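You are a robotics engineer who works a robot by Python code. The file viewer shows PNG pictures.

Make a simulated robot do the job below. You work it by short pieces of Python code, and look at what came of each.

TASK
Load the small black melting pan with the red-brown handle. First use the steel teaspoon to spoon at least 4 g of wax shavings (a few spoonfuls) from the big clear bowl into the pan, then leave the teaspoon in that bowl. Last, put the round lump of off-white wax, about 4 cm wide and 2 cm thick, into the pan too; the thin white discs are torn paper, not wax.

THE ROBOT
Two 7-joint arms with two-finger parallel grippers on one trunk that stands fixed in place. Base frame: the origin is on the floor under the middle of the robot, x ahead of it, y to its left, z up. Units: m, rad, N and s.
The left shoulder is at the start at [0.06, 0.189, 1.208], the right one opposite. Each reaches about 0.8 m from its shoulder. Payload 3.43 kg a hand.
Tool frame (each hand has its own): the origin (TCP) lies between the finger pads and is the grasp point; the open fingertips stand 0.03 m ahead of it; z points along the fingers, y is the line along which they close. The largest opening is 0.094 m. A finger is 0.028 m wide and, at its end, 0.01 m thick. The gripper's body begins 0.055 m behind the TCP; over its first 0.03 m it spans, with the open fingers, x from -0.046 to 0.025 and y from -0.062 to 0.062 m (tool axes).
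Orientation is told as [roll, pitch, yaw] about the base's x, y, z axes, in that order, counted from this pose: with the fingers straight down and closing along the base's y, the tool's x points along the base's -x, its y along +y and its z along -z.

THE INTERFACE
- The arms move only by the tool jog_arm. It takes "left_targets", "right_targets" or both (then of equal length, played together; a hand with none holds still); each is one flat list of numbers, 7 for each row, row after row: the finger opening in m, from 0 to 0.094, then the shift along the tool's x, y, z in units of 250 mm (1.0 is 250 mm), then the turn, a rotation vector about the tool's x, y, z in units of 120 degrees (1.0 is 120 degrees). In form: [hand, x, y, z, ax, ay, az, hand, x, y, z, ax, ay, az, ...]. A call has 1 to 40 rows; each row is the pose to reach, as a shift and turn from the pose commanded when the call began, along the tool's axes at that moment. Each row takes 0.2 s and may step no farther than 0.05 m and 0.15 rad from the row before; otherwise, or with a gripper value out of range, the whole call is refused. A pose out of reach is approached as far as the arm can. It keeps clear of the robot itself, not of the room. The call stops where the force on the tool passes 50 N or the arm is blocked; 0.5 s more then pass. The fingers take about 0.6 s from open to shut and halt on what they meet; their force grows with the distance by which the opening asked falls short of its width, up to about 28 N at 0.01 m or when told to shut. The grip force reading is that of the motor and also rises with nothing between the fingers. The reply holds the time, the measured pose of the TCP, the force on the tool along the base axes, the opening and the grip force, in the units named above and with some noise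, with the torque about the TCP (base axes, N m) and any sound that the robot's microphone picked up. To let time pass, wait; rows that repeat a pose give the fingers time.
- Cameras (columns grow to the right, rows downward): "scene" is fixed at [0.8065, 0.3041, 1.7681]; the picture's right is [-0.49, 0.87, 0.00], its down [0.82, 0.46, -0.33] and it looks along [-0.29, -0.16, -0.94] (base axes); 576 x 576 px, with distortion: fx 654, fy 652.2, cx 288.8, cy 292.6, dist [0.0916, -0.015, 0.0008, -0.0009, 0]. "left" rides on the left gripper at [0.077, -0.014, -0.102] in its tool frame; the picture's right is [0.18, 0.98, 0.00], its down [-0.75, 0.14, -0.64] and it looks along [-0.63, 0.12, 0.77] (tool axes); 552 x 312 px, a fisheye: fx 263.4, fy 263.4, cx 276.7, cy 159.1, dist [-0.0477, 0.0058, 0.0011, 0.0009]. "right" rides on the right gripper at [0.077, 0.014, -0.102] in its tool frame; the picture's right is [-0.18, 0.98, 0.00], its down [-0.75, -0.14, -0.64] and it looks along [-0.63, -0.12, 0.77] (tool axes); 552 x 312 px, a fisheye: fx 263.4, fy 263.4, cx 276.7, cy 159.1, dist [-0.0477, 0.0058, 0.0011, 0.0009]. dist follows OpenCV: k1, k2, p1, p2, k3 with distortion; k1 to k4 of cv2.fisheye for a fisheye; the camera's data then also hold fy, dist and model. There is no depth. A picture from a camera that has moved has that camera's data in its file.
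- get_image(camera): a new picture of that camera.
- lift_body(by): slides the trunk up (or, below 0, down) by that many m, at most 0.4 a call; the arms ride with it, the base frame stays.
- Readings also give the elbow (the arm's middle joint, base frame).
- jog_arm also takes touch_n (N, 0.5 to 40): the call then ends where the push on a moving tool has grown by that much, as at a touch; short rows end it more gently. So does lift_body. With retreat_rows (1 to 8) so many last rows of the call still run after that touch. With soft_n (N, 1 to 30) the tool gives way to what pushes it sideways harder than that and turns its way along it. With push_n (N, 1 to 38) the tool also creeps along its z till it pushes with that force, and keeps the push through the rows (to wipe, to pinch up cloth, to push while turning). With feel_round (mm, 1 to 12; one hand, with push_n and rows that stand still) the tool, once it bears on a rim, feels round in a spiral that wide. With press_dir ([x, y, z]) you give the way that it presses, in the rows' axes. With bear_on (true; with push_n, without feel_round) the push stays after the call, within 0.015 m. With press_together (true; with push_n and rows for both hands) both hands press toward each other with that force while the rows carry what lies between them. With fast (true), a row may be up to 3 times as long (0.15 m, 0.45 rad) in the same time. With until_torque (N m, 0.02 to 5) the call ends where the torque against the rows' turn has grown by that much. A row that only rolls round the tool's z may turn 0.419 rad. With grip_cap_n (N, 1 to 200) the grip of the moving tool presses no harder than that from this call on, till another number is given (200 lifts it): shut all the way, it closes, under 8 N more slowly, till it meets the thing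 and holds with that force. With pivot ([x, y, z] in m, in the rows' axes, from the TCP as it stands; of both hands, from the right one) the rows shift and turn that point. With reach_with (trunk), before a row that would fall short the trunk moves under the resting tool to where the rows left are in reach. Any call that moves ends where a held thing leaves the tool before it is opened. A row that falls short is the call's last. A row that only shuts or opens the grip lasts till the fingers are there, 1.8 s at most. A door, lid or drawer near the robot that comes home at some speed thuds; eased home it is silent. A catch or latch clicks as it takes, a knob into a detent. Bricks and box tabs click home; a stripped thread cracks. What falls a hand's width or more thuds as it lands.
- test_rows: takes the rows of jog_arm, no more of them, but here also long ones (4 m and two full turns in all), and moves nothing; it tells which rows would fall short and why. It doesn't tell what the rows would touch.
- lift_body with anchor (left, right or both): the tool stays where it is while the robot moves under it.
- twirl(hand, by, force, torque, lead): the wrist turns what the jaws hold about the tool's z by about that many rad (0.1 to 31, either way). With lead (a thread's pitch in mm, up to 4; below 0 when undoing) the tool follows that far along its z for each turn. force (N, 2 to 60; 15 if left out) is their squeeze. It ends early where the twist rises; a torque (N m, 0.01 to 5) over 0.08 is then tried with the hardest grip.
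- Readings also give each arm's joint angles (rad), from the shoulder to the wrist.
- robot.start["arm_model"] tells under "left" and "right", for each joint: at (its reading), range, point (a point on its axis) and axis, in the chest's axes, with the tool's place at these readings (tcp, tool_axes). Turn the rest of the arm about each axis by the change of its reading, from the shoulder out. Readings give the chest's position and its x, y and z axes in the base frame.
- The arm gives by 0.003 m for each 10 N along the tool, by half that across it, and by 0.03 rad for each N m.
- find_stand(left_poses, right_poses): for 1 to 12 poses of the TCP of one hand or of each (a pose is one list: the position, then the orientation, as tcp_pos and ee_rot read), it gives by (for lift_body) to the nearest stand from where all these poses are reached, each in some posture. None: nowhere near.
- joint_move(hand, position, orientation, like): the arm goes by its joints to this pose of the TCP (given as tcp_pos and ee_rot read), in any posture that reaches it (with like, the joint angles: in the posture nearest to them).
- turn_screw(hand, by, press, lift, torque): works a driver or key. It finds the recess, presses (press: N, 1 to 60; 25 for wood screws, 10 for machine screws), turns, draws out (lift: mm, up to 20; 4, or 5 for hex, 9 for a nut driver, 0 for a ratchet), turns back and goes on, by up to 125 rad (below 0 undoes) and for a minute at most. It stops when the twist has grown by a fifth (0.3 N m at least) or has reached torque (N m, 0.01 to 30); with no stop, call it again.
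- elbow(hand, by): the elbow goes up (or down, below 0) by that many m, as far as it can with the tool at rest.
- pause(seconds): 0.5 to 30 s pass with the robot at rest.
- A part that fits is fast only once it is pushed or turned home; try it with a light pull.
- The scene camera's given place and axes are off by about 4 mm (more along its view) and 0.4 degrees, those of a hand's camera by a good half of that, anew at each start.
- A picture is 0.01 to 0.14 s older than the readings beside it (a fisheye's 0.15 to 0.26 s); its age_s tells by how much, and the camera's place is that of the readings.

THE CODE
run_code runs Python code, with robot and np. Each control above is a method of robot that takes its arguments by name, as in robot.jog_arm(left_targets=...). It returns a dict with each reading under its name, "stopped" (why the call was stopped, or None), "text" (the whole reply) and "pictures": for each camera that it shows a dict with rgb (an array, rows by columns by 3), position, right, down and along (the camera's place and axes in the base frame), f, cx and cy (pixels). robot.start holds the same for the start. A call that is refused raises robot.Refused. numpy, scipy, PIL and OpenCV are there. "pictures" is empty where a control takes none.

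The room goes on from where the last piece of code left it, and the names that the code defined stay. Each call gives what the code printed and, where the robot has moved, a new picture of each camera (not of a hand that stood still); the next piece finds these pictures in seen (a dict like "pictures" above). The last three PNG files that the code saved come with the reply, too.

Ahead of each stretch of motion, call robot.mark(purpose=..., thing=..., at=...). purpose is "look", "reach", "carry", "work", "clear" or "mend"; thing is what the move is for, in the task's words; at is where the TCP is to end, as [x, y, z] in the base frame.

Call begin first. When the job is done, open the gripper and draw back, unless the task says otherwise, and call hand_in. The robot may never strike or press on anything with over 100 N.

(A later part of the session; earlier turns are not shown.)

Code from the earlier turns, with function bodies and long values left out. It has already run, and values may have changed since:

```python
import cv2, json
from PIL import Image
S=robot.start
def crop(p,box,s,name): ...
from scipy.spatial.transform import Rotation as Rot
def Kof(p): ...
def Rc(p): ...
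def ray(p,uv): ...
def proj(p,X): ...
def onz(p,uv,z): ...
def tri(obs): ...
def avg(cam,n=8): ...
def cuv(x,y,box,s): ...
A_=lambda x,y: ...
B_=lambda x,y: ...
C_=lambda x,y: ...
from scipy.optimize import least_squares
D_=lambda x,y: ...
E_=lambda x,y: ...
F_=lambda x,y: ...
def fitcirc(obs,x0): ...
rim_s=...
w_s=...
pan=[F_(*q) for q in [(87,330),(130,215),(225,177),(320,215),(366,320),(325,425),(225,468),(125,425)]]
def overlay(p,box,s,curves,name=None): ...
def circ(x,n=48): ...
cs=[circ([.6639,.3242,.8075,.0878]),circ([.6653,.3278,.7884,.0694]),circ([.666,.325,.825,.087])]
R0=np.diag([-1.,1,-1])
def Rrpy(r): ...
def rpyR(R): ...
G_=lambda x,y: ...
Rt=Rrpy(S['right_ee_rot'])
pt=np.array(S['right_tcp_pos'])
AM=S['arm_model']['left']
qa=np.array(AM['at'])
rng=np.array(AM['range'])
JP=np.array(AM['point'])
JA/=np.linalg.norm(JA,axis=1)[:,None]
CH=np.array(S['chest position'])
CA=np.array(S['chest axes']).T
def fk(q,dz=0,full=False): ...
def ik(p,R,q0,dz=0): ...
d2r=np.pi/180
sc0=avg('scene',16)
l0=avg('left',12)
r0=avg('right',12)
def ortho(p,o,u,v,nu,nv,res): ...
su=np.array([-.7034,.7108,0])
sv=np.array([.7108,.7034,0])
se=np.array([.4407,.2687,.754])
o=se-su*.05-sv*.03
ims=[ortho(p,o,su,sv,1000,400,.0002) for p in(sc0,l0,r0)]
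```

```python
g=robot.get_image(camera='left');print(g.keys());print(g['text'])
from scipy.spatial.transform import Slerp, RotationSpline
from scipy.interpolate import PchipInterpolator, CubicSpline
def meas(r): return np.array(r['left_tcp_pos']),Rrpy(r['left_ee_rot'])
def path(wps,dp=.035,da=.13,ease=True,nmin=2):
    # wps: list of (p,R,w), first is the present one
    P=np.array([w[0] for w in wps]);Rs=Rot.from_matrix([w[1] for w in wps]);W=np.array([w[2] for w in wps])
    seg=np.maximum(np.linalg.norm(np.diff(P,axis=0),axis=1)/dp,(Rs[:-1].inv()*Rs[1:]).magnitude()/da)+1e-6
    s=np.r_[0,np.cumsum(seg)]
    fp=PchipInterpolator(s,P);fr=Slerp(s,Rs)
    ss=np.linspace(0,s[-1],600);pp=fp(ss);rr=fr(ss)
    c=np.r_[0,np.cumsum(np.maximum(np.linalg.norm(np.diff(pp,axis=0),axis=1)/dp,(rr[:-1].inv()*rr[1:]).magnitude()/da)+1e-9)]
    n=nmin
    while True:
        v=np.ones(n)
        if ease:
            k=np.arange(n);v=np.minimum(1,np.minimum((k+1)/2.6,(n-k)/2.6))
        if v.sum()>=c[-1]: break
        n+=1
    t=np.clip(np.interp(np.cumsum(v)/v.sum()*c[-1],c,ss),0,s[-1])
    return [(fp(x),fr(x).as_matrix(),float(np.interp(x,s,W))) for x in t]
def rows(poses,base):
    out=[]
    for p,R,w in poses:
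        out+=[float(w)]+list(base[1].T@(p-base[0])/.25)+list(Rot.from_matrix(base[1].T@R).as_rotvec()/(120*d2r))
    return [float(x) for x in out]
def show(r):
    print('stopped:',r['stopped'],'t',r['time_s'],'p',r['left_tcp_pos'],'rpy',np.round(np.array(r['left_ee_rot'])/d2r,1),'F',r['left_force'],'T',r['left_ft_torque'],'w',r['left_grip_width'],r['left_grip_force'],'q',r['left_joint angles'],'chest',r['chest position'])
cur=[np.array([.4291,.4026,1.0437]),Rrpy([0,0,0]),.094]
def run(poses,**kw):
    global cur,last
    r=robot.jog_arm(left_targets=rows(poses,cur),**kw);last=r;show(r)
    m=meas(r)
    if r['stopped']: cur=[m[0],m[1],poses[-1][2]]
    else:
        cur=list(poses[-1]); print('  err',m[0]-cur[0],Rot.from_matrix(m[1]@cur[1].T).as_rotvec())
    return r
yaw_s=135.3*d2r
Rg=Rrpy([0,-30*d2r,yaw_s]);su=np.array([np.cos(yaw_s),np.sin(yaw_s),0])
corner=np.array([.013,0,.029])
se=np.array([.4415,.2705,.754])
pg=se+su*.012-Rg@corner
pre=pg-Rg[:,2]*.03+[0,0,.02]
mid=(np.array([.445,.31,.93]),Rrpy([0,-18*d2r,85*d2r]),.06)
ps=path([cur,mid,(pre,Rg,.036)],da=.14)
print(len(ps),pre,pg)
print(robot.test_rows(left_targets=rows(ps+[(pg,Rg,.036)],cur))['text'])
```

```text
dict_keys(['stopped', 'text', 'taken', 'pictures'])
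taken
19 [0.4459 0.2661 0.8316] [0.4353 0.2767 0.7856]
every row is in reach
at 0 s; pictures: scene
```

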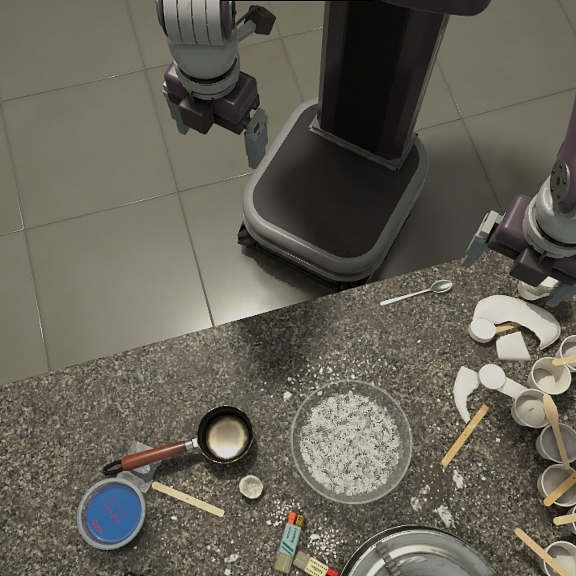

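```python
beta=30*d2r
def setspoon(beta):
    global TS,tip_t,cen_t
    f=np.array([-np.cos(beta),0,np.sin(beta)]);n=np.array([-np.sin(beta),0,-np.cos(beta)])
    TS=np.array([f,np.cross(n,f),n]).T
    tip_t=corner+.110*f+.007*n;cen_t=corner+.093*f+.006*n
setspoon(beta)
def sp(c,yaw,pitch,roll=0,w=0.,ref=None):
    R=Rot.from_euler('xyz',np.array([roll,pitch,yaw])*d2r).as_matrix()@TS.T
    return (np.array(c)-R@(cen_t if ref is None else ref),R,w)
BC=np.array([.665,.325,0]);PC=np.array([.745,.163,0]);u13=np.array([np.cos(13*d2r),np.sin(13*d2r),0]);Z=np.array([0,0,1.])
q0=np.array([.2,1.2,.3,.8,0,.6,0])
T={'entry':sp(BC-u13*.03+Z*.80,13,33),'deep':sp(BC+u13*.015+Z*.778,13,25),'up':sp(BC+u13*.02+Z*.835,13,0),'pan':sp(PC+Z*.835,0,0),
'dR':sp(PC+Z*.815,10,30,70),'dL':sp(PC+Z*.815,-15,30,-70),'dR2':sp(PC+Z*.815,-25,30,70),'dL2':sp(PC+Z*.815,20,30,-70),'dR3':sp(PC+Z*.815,-25,40,55),'panb':sp(PC+Z*.835,-25,0),'dP':sp(PC-[.01,0,0]+Z*.815,0,45)}
for k,t in T.items():
    for dz in(0,-.1):
        q,e,a=ik(t[0],t[1],q0,dz);print(k,dz,q,round(e,4),round(a,3))
```

```text
entry 0 [0.2206 1.248  0.2575 0.8022 0.0003 0.8862 0.006 ] 0.0 0.0
entry -0.1 [ 0.2206  1.2039 -0.2053  1.2559  0.0003  0.9299  0.0061] 0.0009 0.009
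deep 0 [ 0.2207  1.3964  0.2087  0.6753 -0.0009  0.7739  0.0068] 0.0 0.0
deep -0.1 [ 0.2207  1.1011  0.2575  0.8531 -0.0008  0.8427  0.0067] 0.0 0.0
up 0 [ 0.2193  0.97    0.5965  1.1101  0.0643 -0.0587 -0.0578] 0.0 0.0
up -0.1 [ 0.2193  0.6888  0.5901  1.273  -0.0573  0.0663  0.0636] 0.0 0.0
pan 0 [-0.0524  1.0883  0.5887  0.8067 -0.1923  0.1375  0.2359] 0.0 0.0
pan -0.1 [-0.0525  0.8417  0.5044  1.0624 -0.1253  0.2117  0.1679] 0.0 0.0
dR 0 [-0.3279  1.6704 -0.2147  0.9027 -1.1341  0.9299  0.4552] 0.0299 0.383
dR -0.1 [-0.3244  1.4    -0.2146  1.1456 -1.1313  0.9299  0.4294] 0.0269 0.394
dL 0 [ 0.2534  1.6692 -0.2147  0.9021  1.1272  0.9299 -0.4586] 0.0308 0.392
dL -0.1 [ 0.2498  1.3999 -0.2147  1.1436  1.1246  0.9299 -0.4325] 0.0278 0.403
dR2 0 [-0.2844  1.3748  0.5961  0.406  -1.4941  0.869   0.3058] 0.0 0.0
dR2 -0.1 [-0.2844  0.989   0.6972  0.6784 -1.4837  0.87    0.2898] 0.0 0.0
dL2 0 [ 0.2139  1.3896  0.5705  0.4128  1.4793  0.8808 -0.3018] 0.0 0.0
dL2 -0.1 [ 0.2139  1.0028  0.6762  0.682   1.4697  0.882  -0.2867] 0.0 0.0
dR3 0 [-0.2522  1.6967 -0.2119  0.7298 -0.9996  0.9299 -0.1458] 0.0029 0.028
dR3 -0.1 [-0.2509  1.3948 -0.2116  1.02   -0.9945  0.9299 -0.1574] 0.0028 0.034
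panb 0 [ 0.1148  1.1373  0.7859  0.3566  0.6031  0.4796 -1.0378] 0.0 0.0
panb -0.1 [ 0.1148  0.8363  0.73    0.6837  0.5722  0.5045 -1.0027] 0.0 0.0
dP 0 [-0.0381  1.5386 -0.2148  0.8089  0.0112  0.9299  0.0333] 0.0416 0.341
dP -0.1 [-0.0381  1.2925 -0.2149  1.0105  0.0112  0.9299  0.0338] 0.0415 0.385
at 0 s; pictures: none, as the robot has not moved
```

```python
robot.mark(purpose='reach',thing='steel teaspoon',at=list(map(float,pg)))
r=run(ps)
l1=avg('left',8);sc1=avg('scene',4);m1=meas(r)
crop(l1,(100,0,452,312),3,'a.png')
```

```text
stopped: None t 4.8 p [0.444, 0.2653, 0.8319] rpy [  0.4 -30.  135.2] F [-0.3, -0.6, -0.7] T [0.0, 0.0, -0.02] w 0.0361 0.0 q [0.009, 1.068, 0.649, 0.899, -0.447, 0.96, 2.691] chest [0.0022, 0.0012, 1.2071]
  err [-0.0019 -0.0008  0.0003] [-0.0047  0.0038  0.0011]
at 5 s; pictures: scene, left, a.png
```

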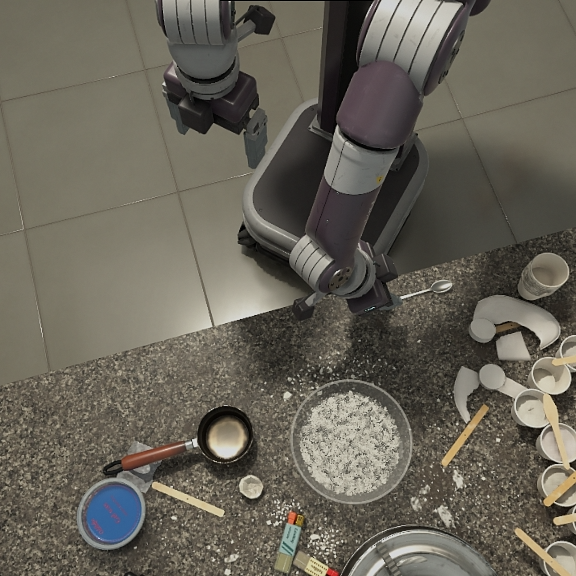

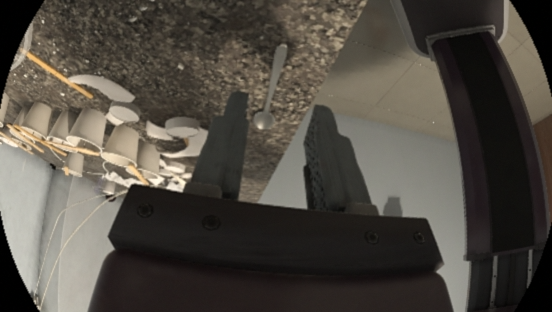

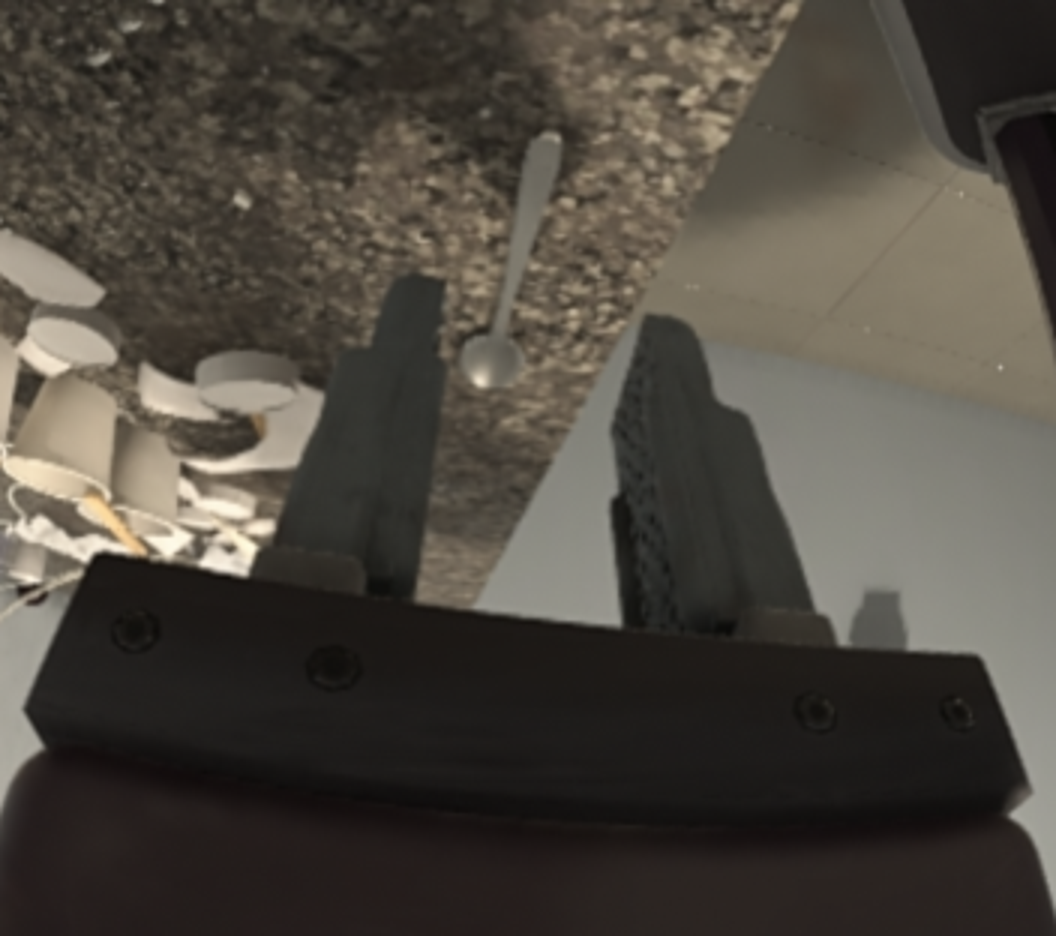

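```python
H_=lambda x,y:cuv(x,y,(100,0),3)
print('crumb',tri([(l0,B_(362,192)),(l1,H_(241,200))]),tri([(sc0,A_(294,456)),(l0,B_(362,192)),(r0,E_(650,191)),(l1,H_(241,200))]))
print('end',tri([(l0,B_(172,105)),(l1,H_(550,137))]))
for z in(.752,.754,.756):
    a=onz(l1,H_(550,137),z+.002);b=onz(l1,H_(499,333),z+.006);c=onz(l1,H_(487,389),z+.007)
    print(z,a,b,c,np.arctan2(*(b-a)[1::-1])/d2r)
o=m1[1].T@(l1['position']-m1[0]);print(o)
for q in[(444,281),(642,319)]:
    d=m1[1].T@ray(l1,H_(*q));print(o+d*(.0135-o[0])/d[0])
o=np.array([.4407,.2687,.754])-su*.05-sv*.03
Image.fromarray(np.vstack([ortho(p,o,su,sv,1000,500,.0002) for p in(sc0,l1)])).save('a.png')
```

```text
crumb (array([0.4676, 0.3514, 0.754 ]), [array([-0.1, -0.3]), array([-0.6, -0. ])]) (array([0.4675, 0.3507, 0.7547]), [array([-0.2,  0.9]), array([-0.6, -0.3]), array([ 0.3, -0.4]), array([-0.1,  0.3])])
end (array([0.4396, 0.2724, 0.7524]), [array([-0.4, -0.4]), array([-1.5, -0.3])])
0.752 [0.4402 0.2706 0.754 ] [0.3815 0.3294 0.758 ] [0.3546 0.3552 0.759 ] 134.97377847855
0.754 [0.4417 0.2694 0.756 ] [0.384  0.3271 0.76  ] [0.3576 0.3526 0.761 ] 134.96885515588647
0.756 [0.4432 0.2682 0.758 ] [0.3866 0.3249 0.762 ] [0.3606 0.3499 0.763 ] 134.96375881961998
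[ 0.078  -0.0137 -0.1022]
[ 0.0135 -0.0183  0.0289]
[0.0135 0.019  0.0269]
at 5 s; pictures: a.png
```

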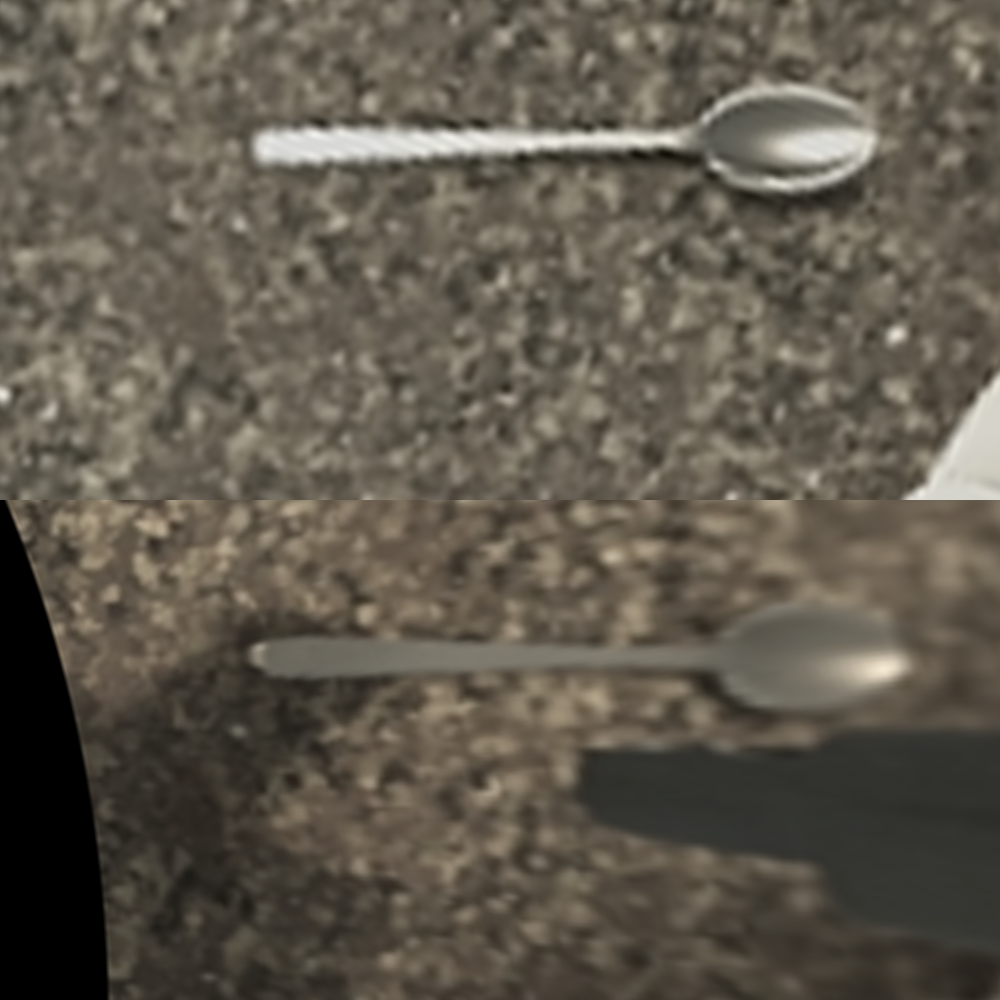

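```python
cur=[m1[0]*.6+cur[0]*.4,Rot.from_rotvec([-.003,.0025,.0005]).as_matrix()@cur[1],.036]
yaw_s=135*d2r;Rg=Rrpy([0,-30*d2r,yaw_s]);su=np.array([np.cos(yaw_s),np.sin(yaw_s),0])
se=np.array([.4410,.2698,.753]);pg=se+su*.015-Rg@corner
ps=path([cur,(pg+Z*.02-su*.002,Rg,.028),(pg+Z*.006,Rg,.024)],dp=.012,ease=False)+[(pg+Z*h,Rg,.024) for h in np.arange(.0048,-.006,-.0012)]
robot.mark(purpose='reach',thing='steel teaspoon',at=list(map(float,pg)))
r=run(ps,touch_n=3);print(r['text'])
l2=avg('left',6);crop(l2,(200,40,360,180),6,'a.png')
```

```text
stopped: stopped in row 14 (left hand): the force on the tool changed by as much as was asked; the commanded pose now lies on the row's line, as far along as the tool got t 9.3 p [0.4344, 0.2779, 0.7826] rpy [ -0.3 -30.  134.9] F [0.0, 0.3, 0.2] T [0.03, -0.04, 0.02] w 0.024 0.3 q [0.033, 1.204, 0.648, 0.824, -0.49, 0.899, 2.714] chest [0.0022, 0.0012, 1.2071]
time_s: 9.3
left_tcp_pos: [0.4344, 0.2779, 0.7826]
left_ee_rot: [-0.005, -0.523, 2.354]
left_force: [0.0, 0.3, 0.2]
left_ft_torque: [0.03, -0.04, 0.02]
left_grip_width: 0.024
left_grip_force: 0.3
left_joint angles: [0.033, 1.204, 0.648, 0.824, -0.49, 0.899, 2.714]
left_elbow: [0.3516, 0.2018, 1.1892]
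right_tcp_pos: [0.4393, 0.0033, 1.0467]
right_ee_rot: [-0.003, 0.003, 0.003]
right_force: [-0.3, 0.0, -0.7]
right_ft_torque: [0.0, 0.0, -0.03]
right_grip_width: 0.094
right_grip_force: 0.0
right_joint angles: [-0.469, 0.372, 0.576, 1.414, -0.002, 0.78, 0.469]
right_elbow: [0.2408, -0.0948, 1.4205]
left joints allow a turn about the tool's z of: [5.76, -0.349]
trunk travel left (down, up): [-0.781, 0.209]
chest position: [0.0022, 0.0012, 1.2071]
chest axes: [[1.0, 0.0, -0.0021], [0.0, 1.0, -0.0006], [0.0021, 0.0006, 1.0]]
stopped in row 14 (left hand): the force on the tool changed by as much as was asked; the commanded pose now lies on the row's line, as far along as the tool got
at 9 s; pictures: scene, left, a.png
```

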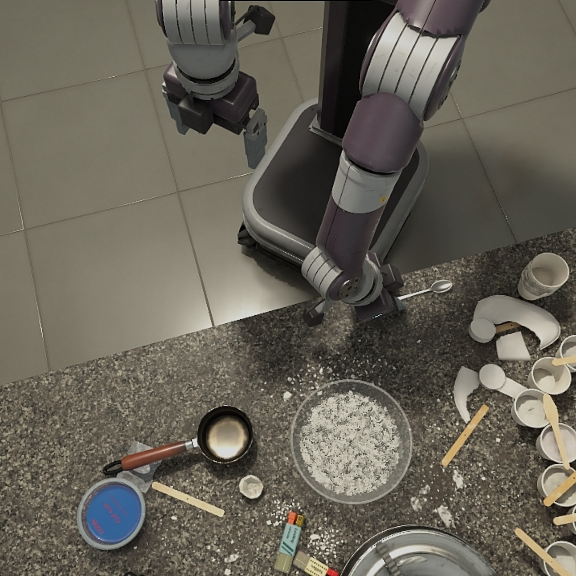

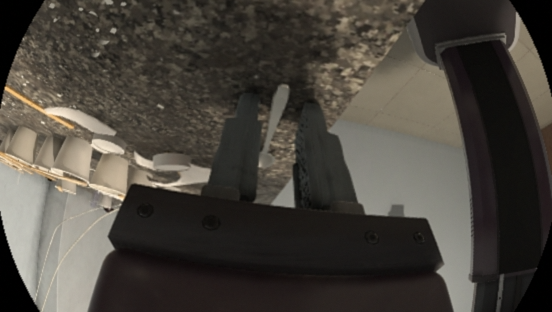

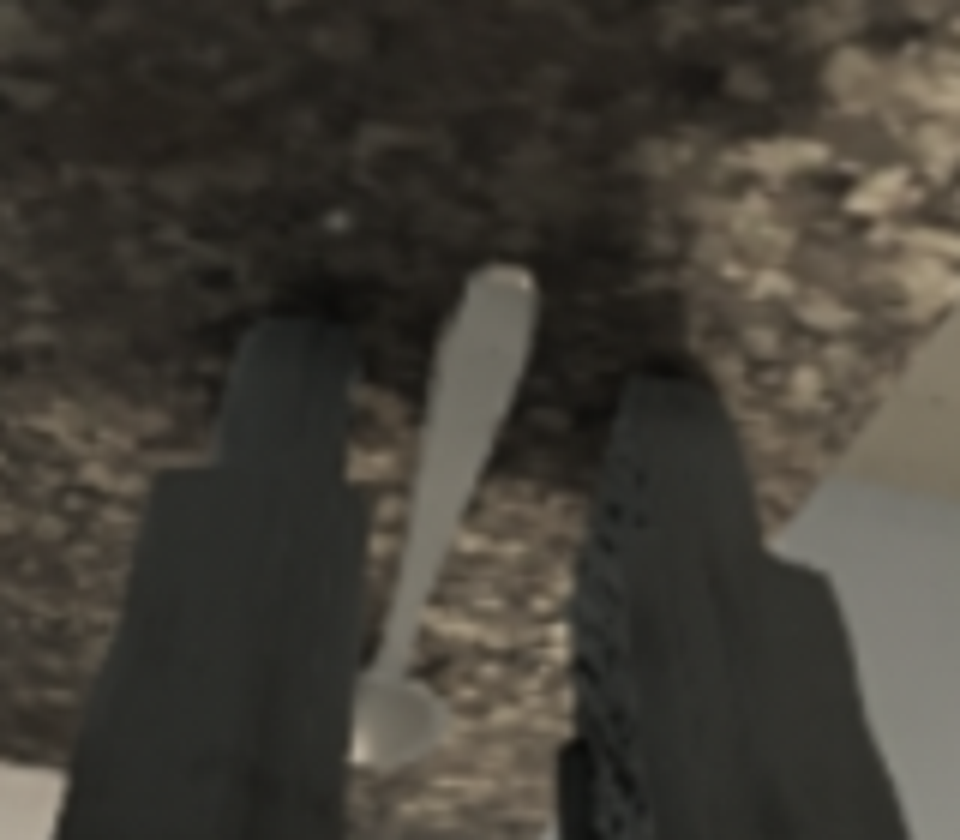

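```python
cur=[np.array([pg[0],pg[1],.7826]),Rg,.024];print(cur[0])
r=run([(cur[0],Rg,0.0)])
l3=avg('left',6);crop(l3,(200,40,360,180),6,'a.png');sc3=avg('scene',6);crop(sc3,(370,265,470,315),10,'b.png');m3=meas(r)
```

```text
[0.4327 0.2781 0.7826]
stopped: None t 10.1 p [0.4343, 0.2779, 0.7826] rpy [ -0.3 -30.  134.9] F [0.6, 0.3, 0.7] T [-0.03, -0.04, -0.01] w 0.0068 28.1 q [0.033, 1.204, 0.648, 0.822, -0.489, 0.899, 2.712] chest [0.0021, 0.0013, 1.2071]
  err [ 0.0016 -0.0002  0.    ] [ 0.0026 -0.0035 -0.0047]
at 10 s; pictures: scene, left, a.png, b.png
```

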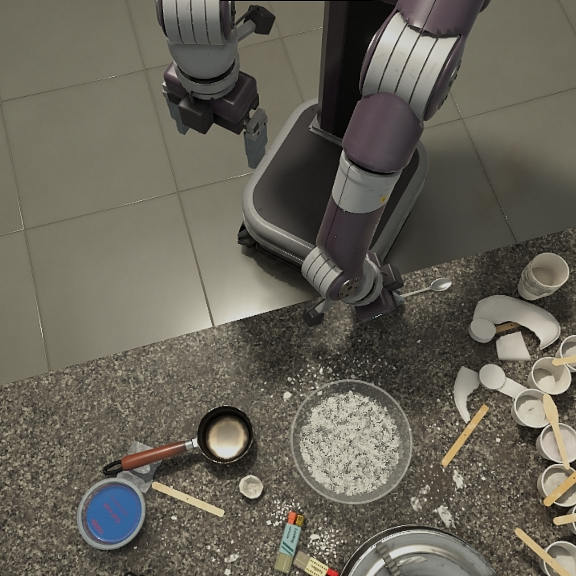

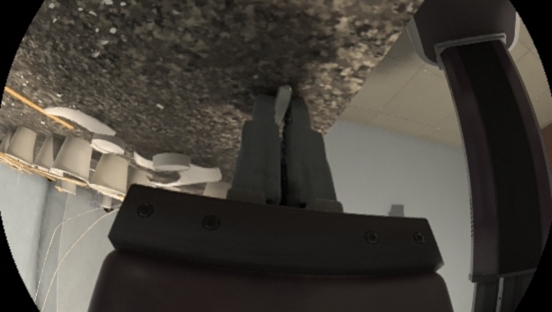

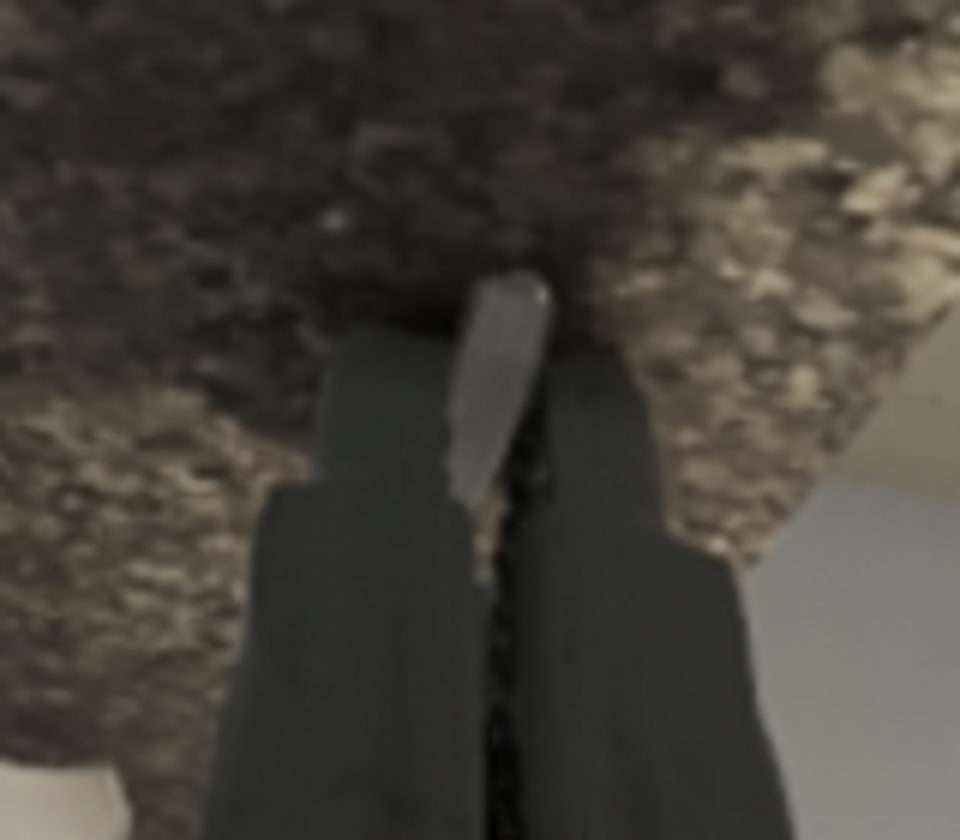

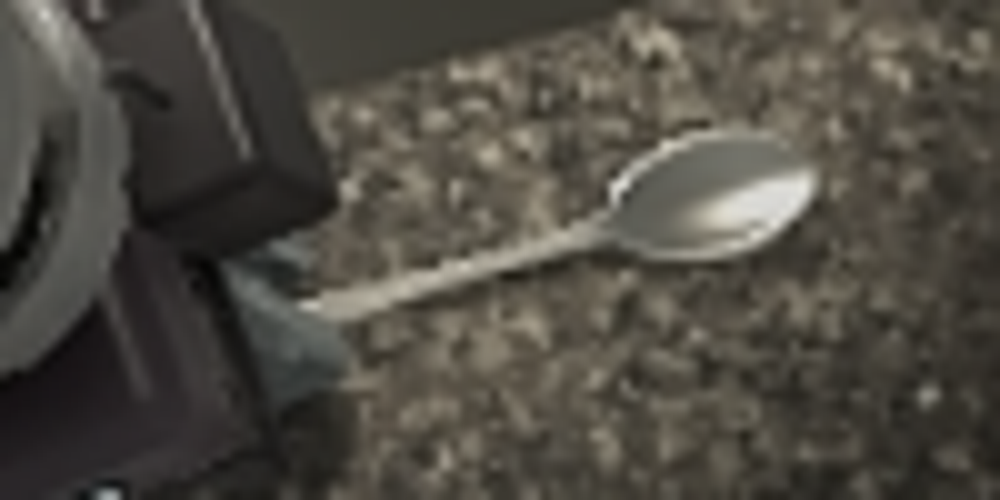

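```python
cur=[m3[0]*.7+cur[0]*.3,Rot.from_rotvec([.0015,-.002,-.003]).as_matrix()@cur[1],0.]
e0=sp(BC-u13*.04+Z*.835,13,28)
w1=(cur[0]+[-.002,.008,.04],Rrpy([0,-28*d2r,130*d2r]),0.)
w2=(np.array([.48,.295,.895]),Rrpy([0,-15*d2r,70*d2r]),0.)
ps=path([cur,w1,w2,e0],dp=.025,da=.13);print(len(ps),e0[0])
t=robot.test_rows(left_targets=rows(ps,cur))['text'];print(t)
if t.startswith('every'):
    robot.mark(purpose='carry',thing='steel teaspoon',at=list(map(float,e0[0])))
    r=run(ps);m4=meas(r)
    l4=avg('left',6);sc4=avg('scene',10);r4=avg('right',10)
    def spoon_outline(m):
        t=np.linspace(0,2*np.pi,20,endpoint=False)
        pts=np.r_[cen_t+np.outer(.018*np.cos(t),TS[:,0])+np.outer(.011*np.sin(t),TS[:,1]),cen_t+np.outer(np.linspace(-.105,-.02,8),TS[:,0]+.04*TS[:,2])]
        return m[0]+pts@m[1].T
    overlay(sc4,(300,350,400,450),9,[spoon_outline(m4)],'a.png');overlay(r4,(410,60,510,160),9,[spoon_outline(m4)],'b.png');crop(l4,(160,40,400,220),5,'c.png')
```

```text
20 [0.5549 0.2996 0.9028]
every row is in reach
stopped: None t 14.7 p [0.5536, 0.2997, 0.9029] rpy [-0.1 -2.1 13.2] F [0.7, 0.3, 0.0] T [0.02, -0.02, -0.01] w 0.0068 28.5 q [0.222, 1.033, 0.272, 1.157, 0.003, 0.641, 0.007] chest [0.0021, 0.0015, 1.2071]
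  err [-0.0013  0.0001  0.0001] [-0.0017 -0.0015  0.003 ]
at 15 s; pictures: scene, left, a.png, b.png, c.png
```

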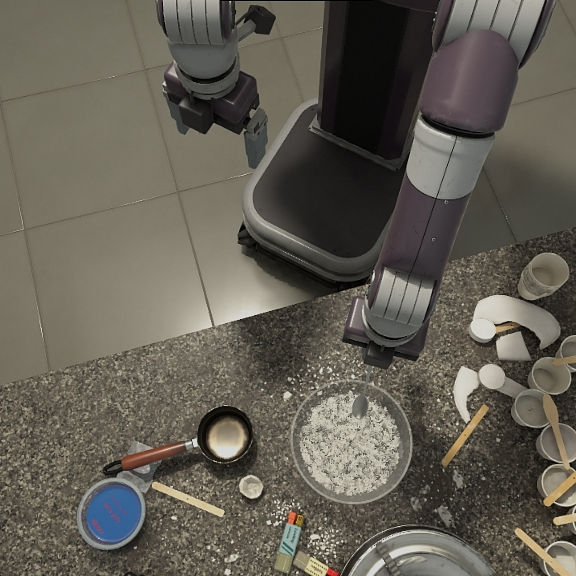

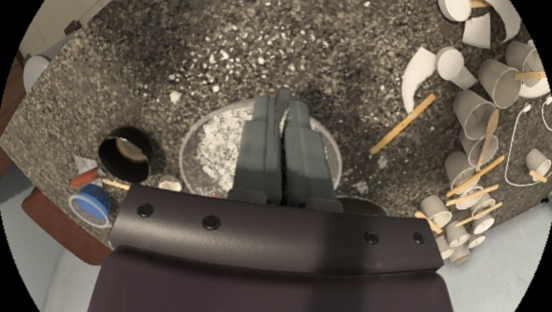

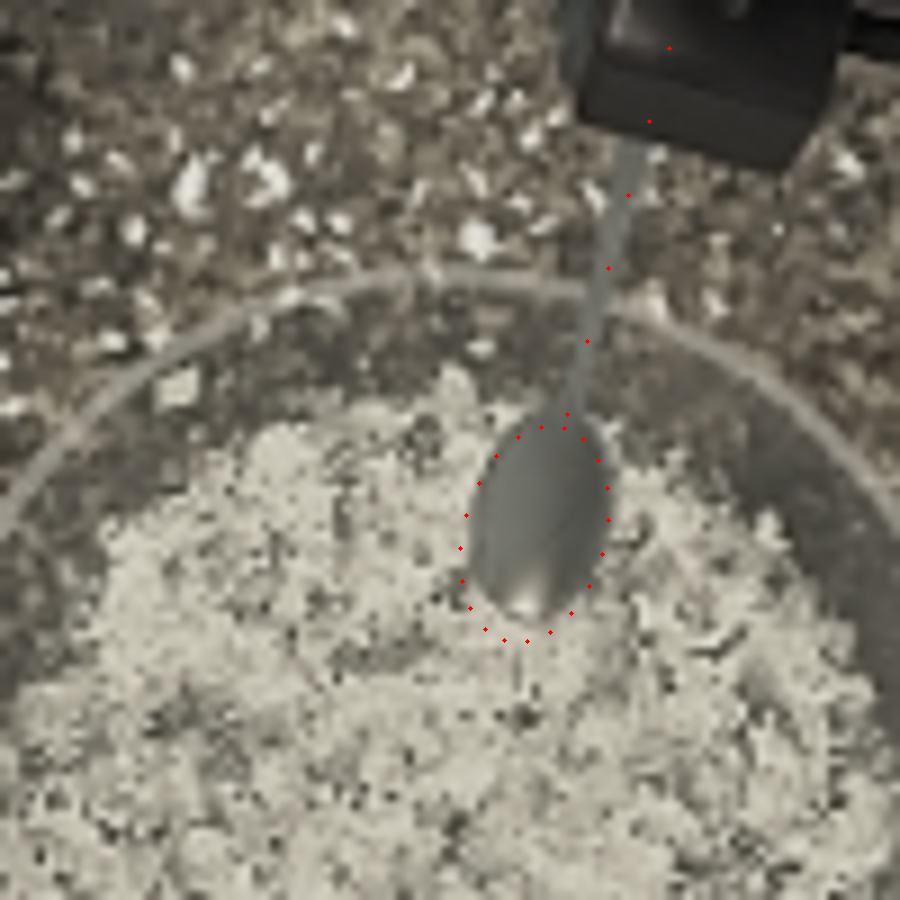

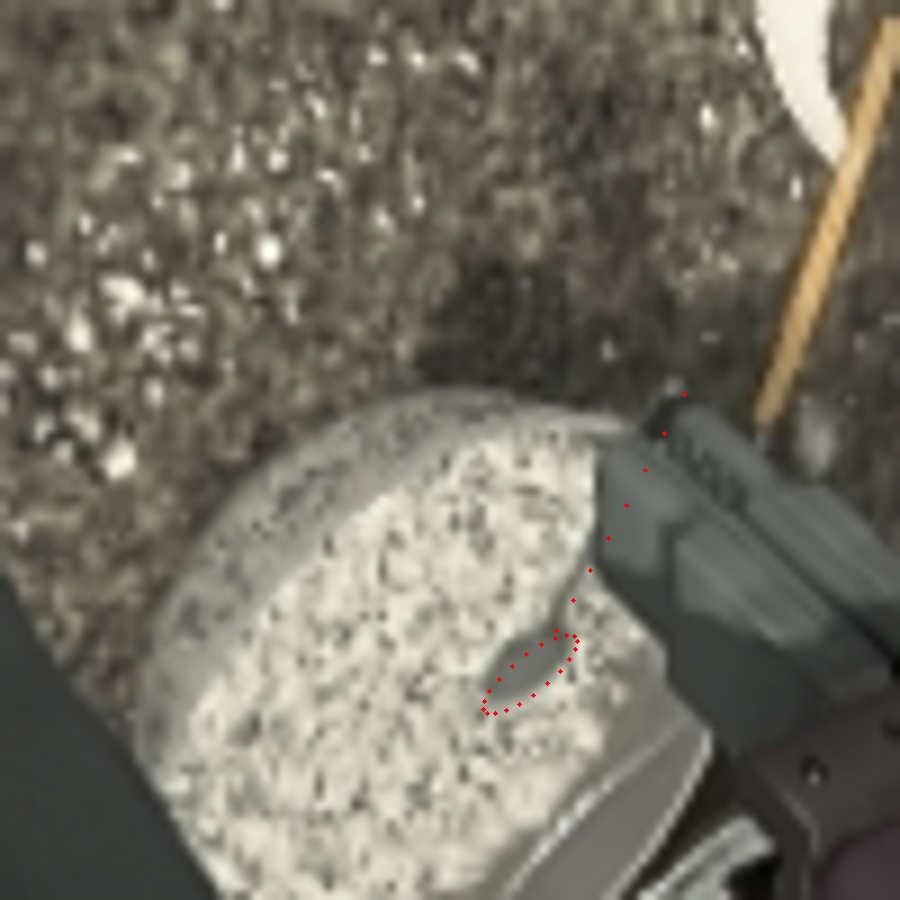

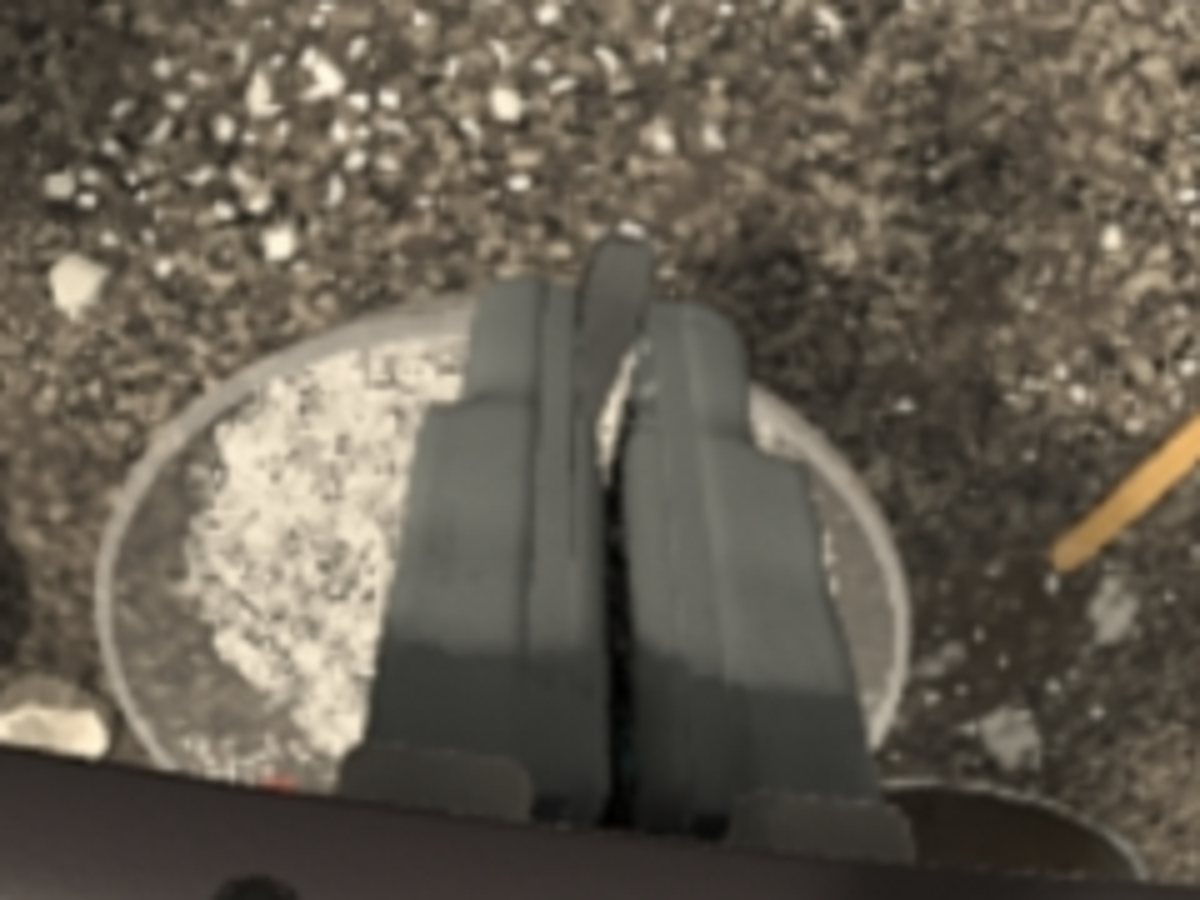

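```python
def gray(im,s1=1.2,s2=8):
    g=cv2.cvtColor(im,cv2.COLOR_RGB2GRAY).astype(np.float32);return cv2.GaussianBlur(g,(0,0),s1)-cv2.GaussianBlur(g,(0,0),s2)
res_=.001;o_=np.array([.33,0.0,.752]);ex=np.array([1.,0,0]);ey=np.array([0,1.,0])
gs=gray(ortho(sc0,o_,ex,ey,520,560,res_))
views=[('L',l0),('L',l1),('L',l4),('R',r0)]
M=[]
for vi,(k,p) in enumerate(views):
    im=ortho(p,o_,ex,ey,520,560,res_);gv=gray(im);n=0
    for y in range(30,530,20):
        for x in range(30,490,20):
            if o_[0]+x*res_+y*res_<.685: continue
            if im[y-18:y+18,x-18:x+18].sum(2).min()==0: continue
            c=cv2.matchTemplate(gs[y-27:y+27,x-27:x+27],gv[y-18:y+18,x-18:x+18],cv2.TM_CCOEFF_NORMED)
            j,i=np.unravel_index(c.argmax(),c.shape)
            if c.max()<.6 or i in(0,18) or j in(0,18) or gs[y-18:y+18,x-18:x+18].std()>17: continue
            di=.5*(c[j,i-1]-c[j,i+1])/(c[j,i-1]-2*c[j,i]+c[j,i+1]);dj=.5*(c[j-1,i]-c[j+1,i])/(c[j-1,i]-2*c[j,i]+c[j+1,i])
            X=o_+[x*res_,y*res_,0];Xs=X+np.array([i+di-9,j+dj-9,0])*res_
            M.append((vi,proj(p,X),proj(sc0,Xs)));n+=1
    print(k,n)
def corr(p,x):
    R=Rc(p);q=dict(p);q['position']=p['position']+R@x[:3];R2=R@Rot.from_rotvec(x[3:]).as_matrix()
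    q['right'],q['down'],q['along']=R2.T;return q
def resid(x):
    s=corr(sc0,x[:6]);out=[]
    for vi,(k,p) in enumerate(views):
        q=corr(p,x[6:12] if k=='L' else x[12:18])
        a=[m[1] for m in M if m[0]==vi];b=[m[2] for m in M if m[0]==vi]
        if len(a)>1: out+=list(((onz(q,a,x[18])-onz(s,b,x[18]))[:,:2]/.001).ravel())
    pri=np.r_[x[:3]/.004,x[3:6]/.007,x[6:9]/.002,x[9:12]/.004,x[12:15]/.0025,x[15:18]/.005,(x[18]-.7505)/.001]
    return np.r_[out,pri]
s=least_squares(resid,np.r_[np.zeros(18),.752],loss='soft_l1');CAL=s.x;print(CAL,np.median(np.abs(s.fun[:-19])))
cS=lambda p:corr(p,CAL[:6]);cL=lambda p:corr(p,CAL[6:12]);cR=lambda p:corr(p,CAL[12:18])
I_=lambda x,y:cuv(x,y,(160,40),5)
rim_l4=[I_(*q) for q in[(105,590),(125,500),(170,437),(120,690),(160,760),(902,620),(885,535),(830,455),(888,715)]]
rim_r=[E_(*q) for q in [(700,540),(750,610),(745,705),(690,793),(600,863)]]
print('rim',fitcirc([(cS(sc0),rim_s),(cR(r0),rim_r),(cL(l4),rim_l4)],[.68,.33,.82,.09]))
# wax level by plane sweep
for name,pa,pb,ctrs in(('l4',cS(sc4),cL(l4),[(.67,.285),(.65,.29)]),('l0',cS(sc0),cL(l0),[(.665,.33),(.69,.34),(.64,.34),(.665,.36)]),('r0',cS(sc0),cR(r0),[(.665,.33),(.69,.34),(.64,.34),(.665,.36),(.68,.30)])):
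    for c in ctrs:
        zs=np.arange(.765,.81,.001);sc=[]
        for z in zs:
            oo=[c[0]-.016,c[1]-.016,z];a=gray(ortho(pa,oo,ex,ey,32,32,.001));b=gray(ortho(pb,oo,ex,ey,32,32,.001));sc.append(np.corrcoef(a.ravel(),b.ravel())[0,1])
        print(name,c,zs[np.argmax(sc)].round(3),round(max(sc),2))
crop(l4,(60,110,200,210),8,'a.png')
```

```text
L 133
L 40
L 110
R 129
[-0.001   0.0019  0.0073 -0.0004  0.0025  0.0063  0.     -0.0024 -0.0032 -0.0062  0.0022 -0.0025 -0.0008  0.0005 -0.0015 -0.0017  0.0013 -0.0045  0.7509] 0.16081532781425656
rim (array([0.6653, 0.326 , 0.8107, 0.085 ]), np.float64(0.0007424385064922559))
l4 (0.67, 0.285) 0.784 0.51
l4 (0.65, 0.29) 0.786 0.1
l0 (0.665, 0.33) 0.784 0.51
l0 (0.69, 0.34) 0.784 0.67
l0 (0.64, 0.34) 0.784 0.61
l0 (0.665, 0.36) 0.785 0.55
r0 (0.665, 0.33) 0.784 0.58
r0 (0.69, 0.34) 0.785 0.47
r0 (0.64, 0.34) 0.783 0.57
r0 (0.665, 0.36) 0.784 0.48
r0 (0.68, 0.3) 0.785 0.5
at 15 s; pictures: a.png
```

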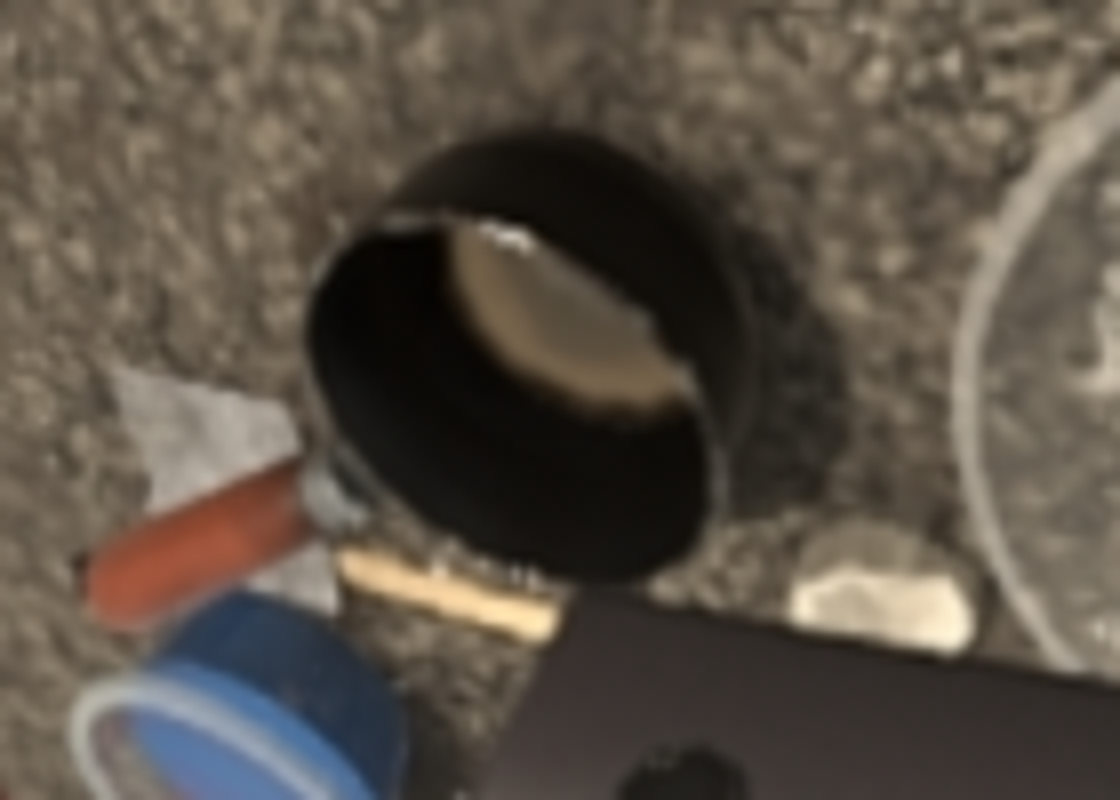

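```python
J_=lambda x,y:cuv(x,y,(60,110),8)
pan_l=[J_(*q) for q in[(400,218),(505,237),(645,320),(712,450),(700,545),(520,578),(440,562),(345,450),(305,330),(325,262)]]
print('pan',fitcirc([(cS(sc0),pan),(cL(l4),pan_l)],[.745,.163,.8,.04]))
print('lump top',tri([(cS(sc0),F_(355,584)),(cL(l4),J_(882,612))]))
K_=lambda x,y:cuv(x,y,(300,350),9);L_=lambda x,y:cuv(x,y,(410,60),9)
for n,a,b in(('tip',(512,622),(482,700)),('neck',(571,410),(555,627)),('mid',(542,517),(524,670))):
    X,e=tri([(cS(sc4),K_(*a)),(cR(r4),L_(*b))]);print(n,X,e,TS.T@(m4[1].T@(X-m4[0])-corner))
X=onz(cS(sc0),w_s,.784);print(X.mean(0),np.linalg.norm(X[:,:2]-[.6653,.326],axis=1))
Image.fromarray(np.hstack([overlay(cS(sc4),(340,380,380,430),14,[spoon_outline(m4)]),overlay(cR(r4),(455,115,485,145),700/30,[spoon_outline(m4)]),overlay(cR(r0),(410,90,510,190),7,[circ([.6653,.326,.8107,.085]),circ([.6653,.326,.784,.071]),circ([.6653,.326,.751,.05])])])).save('a.png')
```

```text
pan (array([0.7434, 0.1618, 0.7885, 0.0414]), np.float64(0.0015528540489791818))
lump top (array([0.7884, 0.2299, 0.7648]), [array([-0.1, -0.1]), array([0.1, 0. ])])
tip [0.639  0.3185 0.8219] [array([-1.2,  0.3]), array([ 0.7, -0.5])] [ 0.112  -0.001   0.0011]
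neck [0.6073 0.3132 0.8423] [array([ 0.4, -0.1]), array([-0.3,  0.2])] [0.0741 0.0011 0.004 ]
mid [0.6234 0.3162 0.834 ] [array([-0.2,  0. ]), array([ 0.1, -0.1])] [0.0924 0.0003 0.0043]
[0.6677 0.3287 0.784 ] [0.0715 0.071  0.0706 0.07   0.0698 0.0715 0.0728 0.0728 0.0729 0.0726 0.0722 0.0712]
at 15 s; pictures: a.png
```

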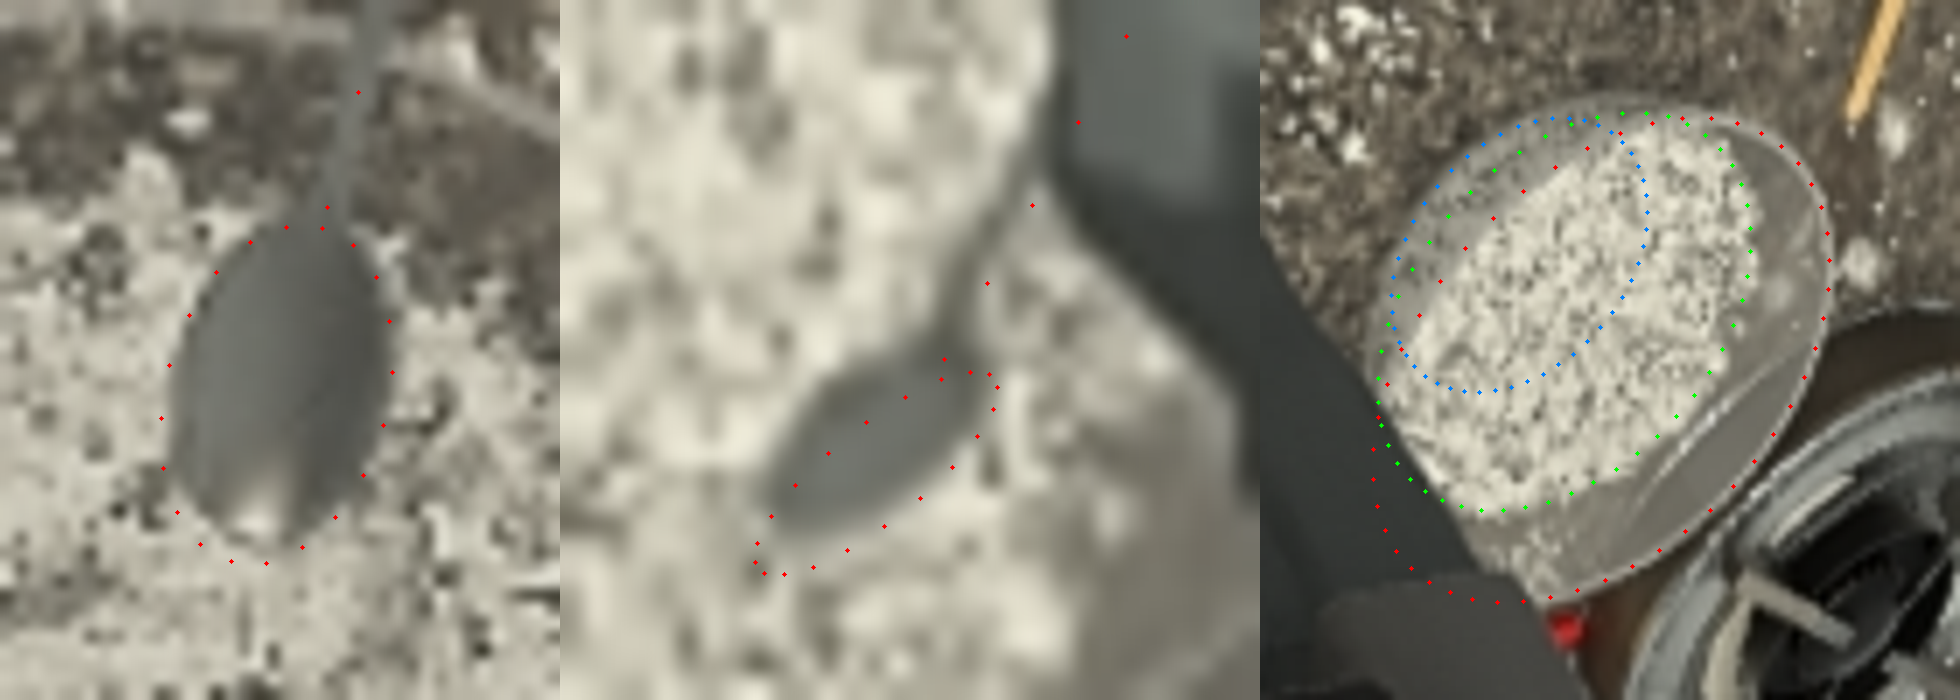

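```python
BC=np.array([.6653,.326,0]);PC=np.array([.7434,.1618,0])
cen_t=corner+TS@[.0925,0,.005]
def scoop(yaw=13,lat=0.,dz=0.):
    u=np.array([np.cos(yaw*d2r),np.sin(yaw*d2r),0]);v=np.cross(Z,u)
    W=[(-.022,.797,32),(.004,.778+dz,30),(.025,.772+dz,22),(.034,.777+dz*.7,14),(.035,.795,4),(.032,.815,0)]
    return [sp(BC+u*s+v*lat+Z*z,yaw,pt) for s,z,pt in W]
W=scoop()
top=sp(BC+u13*.032+Z*.83,13,0)
ps=path([cur,W[0]],dp=.012,ease=False)+path(W+[top],dp=.007,da=.05,ease=False);print(len(ps))
t=robot.test_rows(left_targets=rows(ps,cur))['text'];print(t)
def look(tag=None):
    global scN,rN,mN
    scN=cS(avg('scene',8));rN=cR(avg('right',8));mN=meas(last)
    c=mN[0]+mN[1]@cen_t;a=proj(scN,c).astype(int);b=proj(rN,c).astype(int)
    crop(scN,(180,370,420,520),5,'a.png')
    Image.fromarray(np.hstack([overlay(scN,(a[0]-25,a[1]-25,a[0]+25,a[1]+25),14,[spoon_outline(mN)]),overlay(rN,(b[0]-25,b[1]-25,b[0]+25,b[1]+25),14,[spoon_outline(mN)])])).save('b.png')
if t.startswith('every'):
    robot.mark(purpose='work',thing='wax shavings in the big clear bowl',at=list(map(float,top[0])))
    r=run(ps);look()
```

```text
23
every row is in reach
stopped: None t 19.7 p [0.6034, 0.3128, 0.8577] rpy [  0.2 -30.   13. ] F [0.2, -0.5, 0.5] T [0.03, 0.02, 0.0] w 0.0068 28.3 q [0.223, 0.953, 0.737, 0.909, -0.286, 0.019, 0.29] chest [0.0023, 0.0012, 1.2095]
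  err [0.0002 0.0011 0.0011] [0.0026 0.0002 0.0016]
at 20 s; pictures: scene, left, a.png, b.png
```

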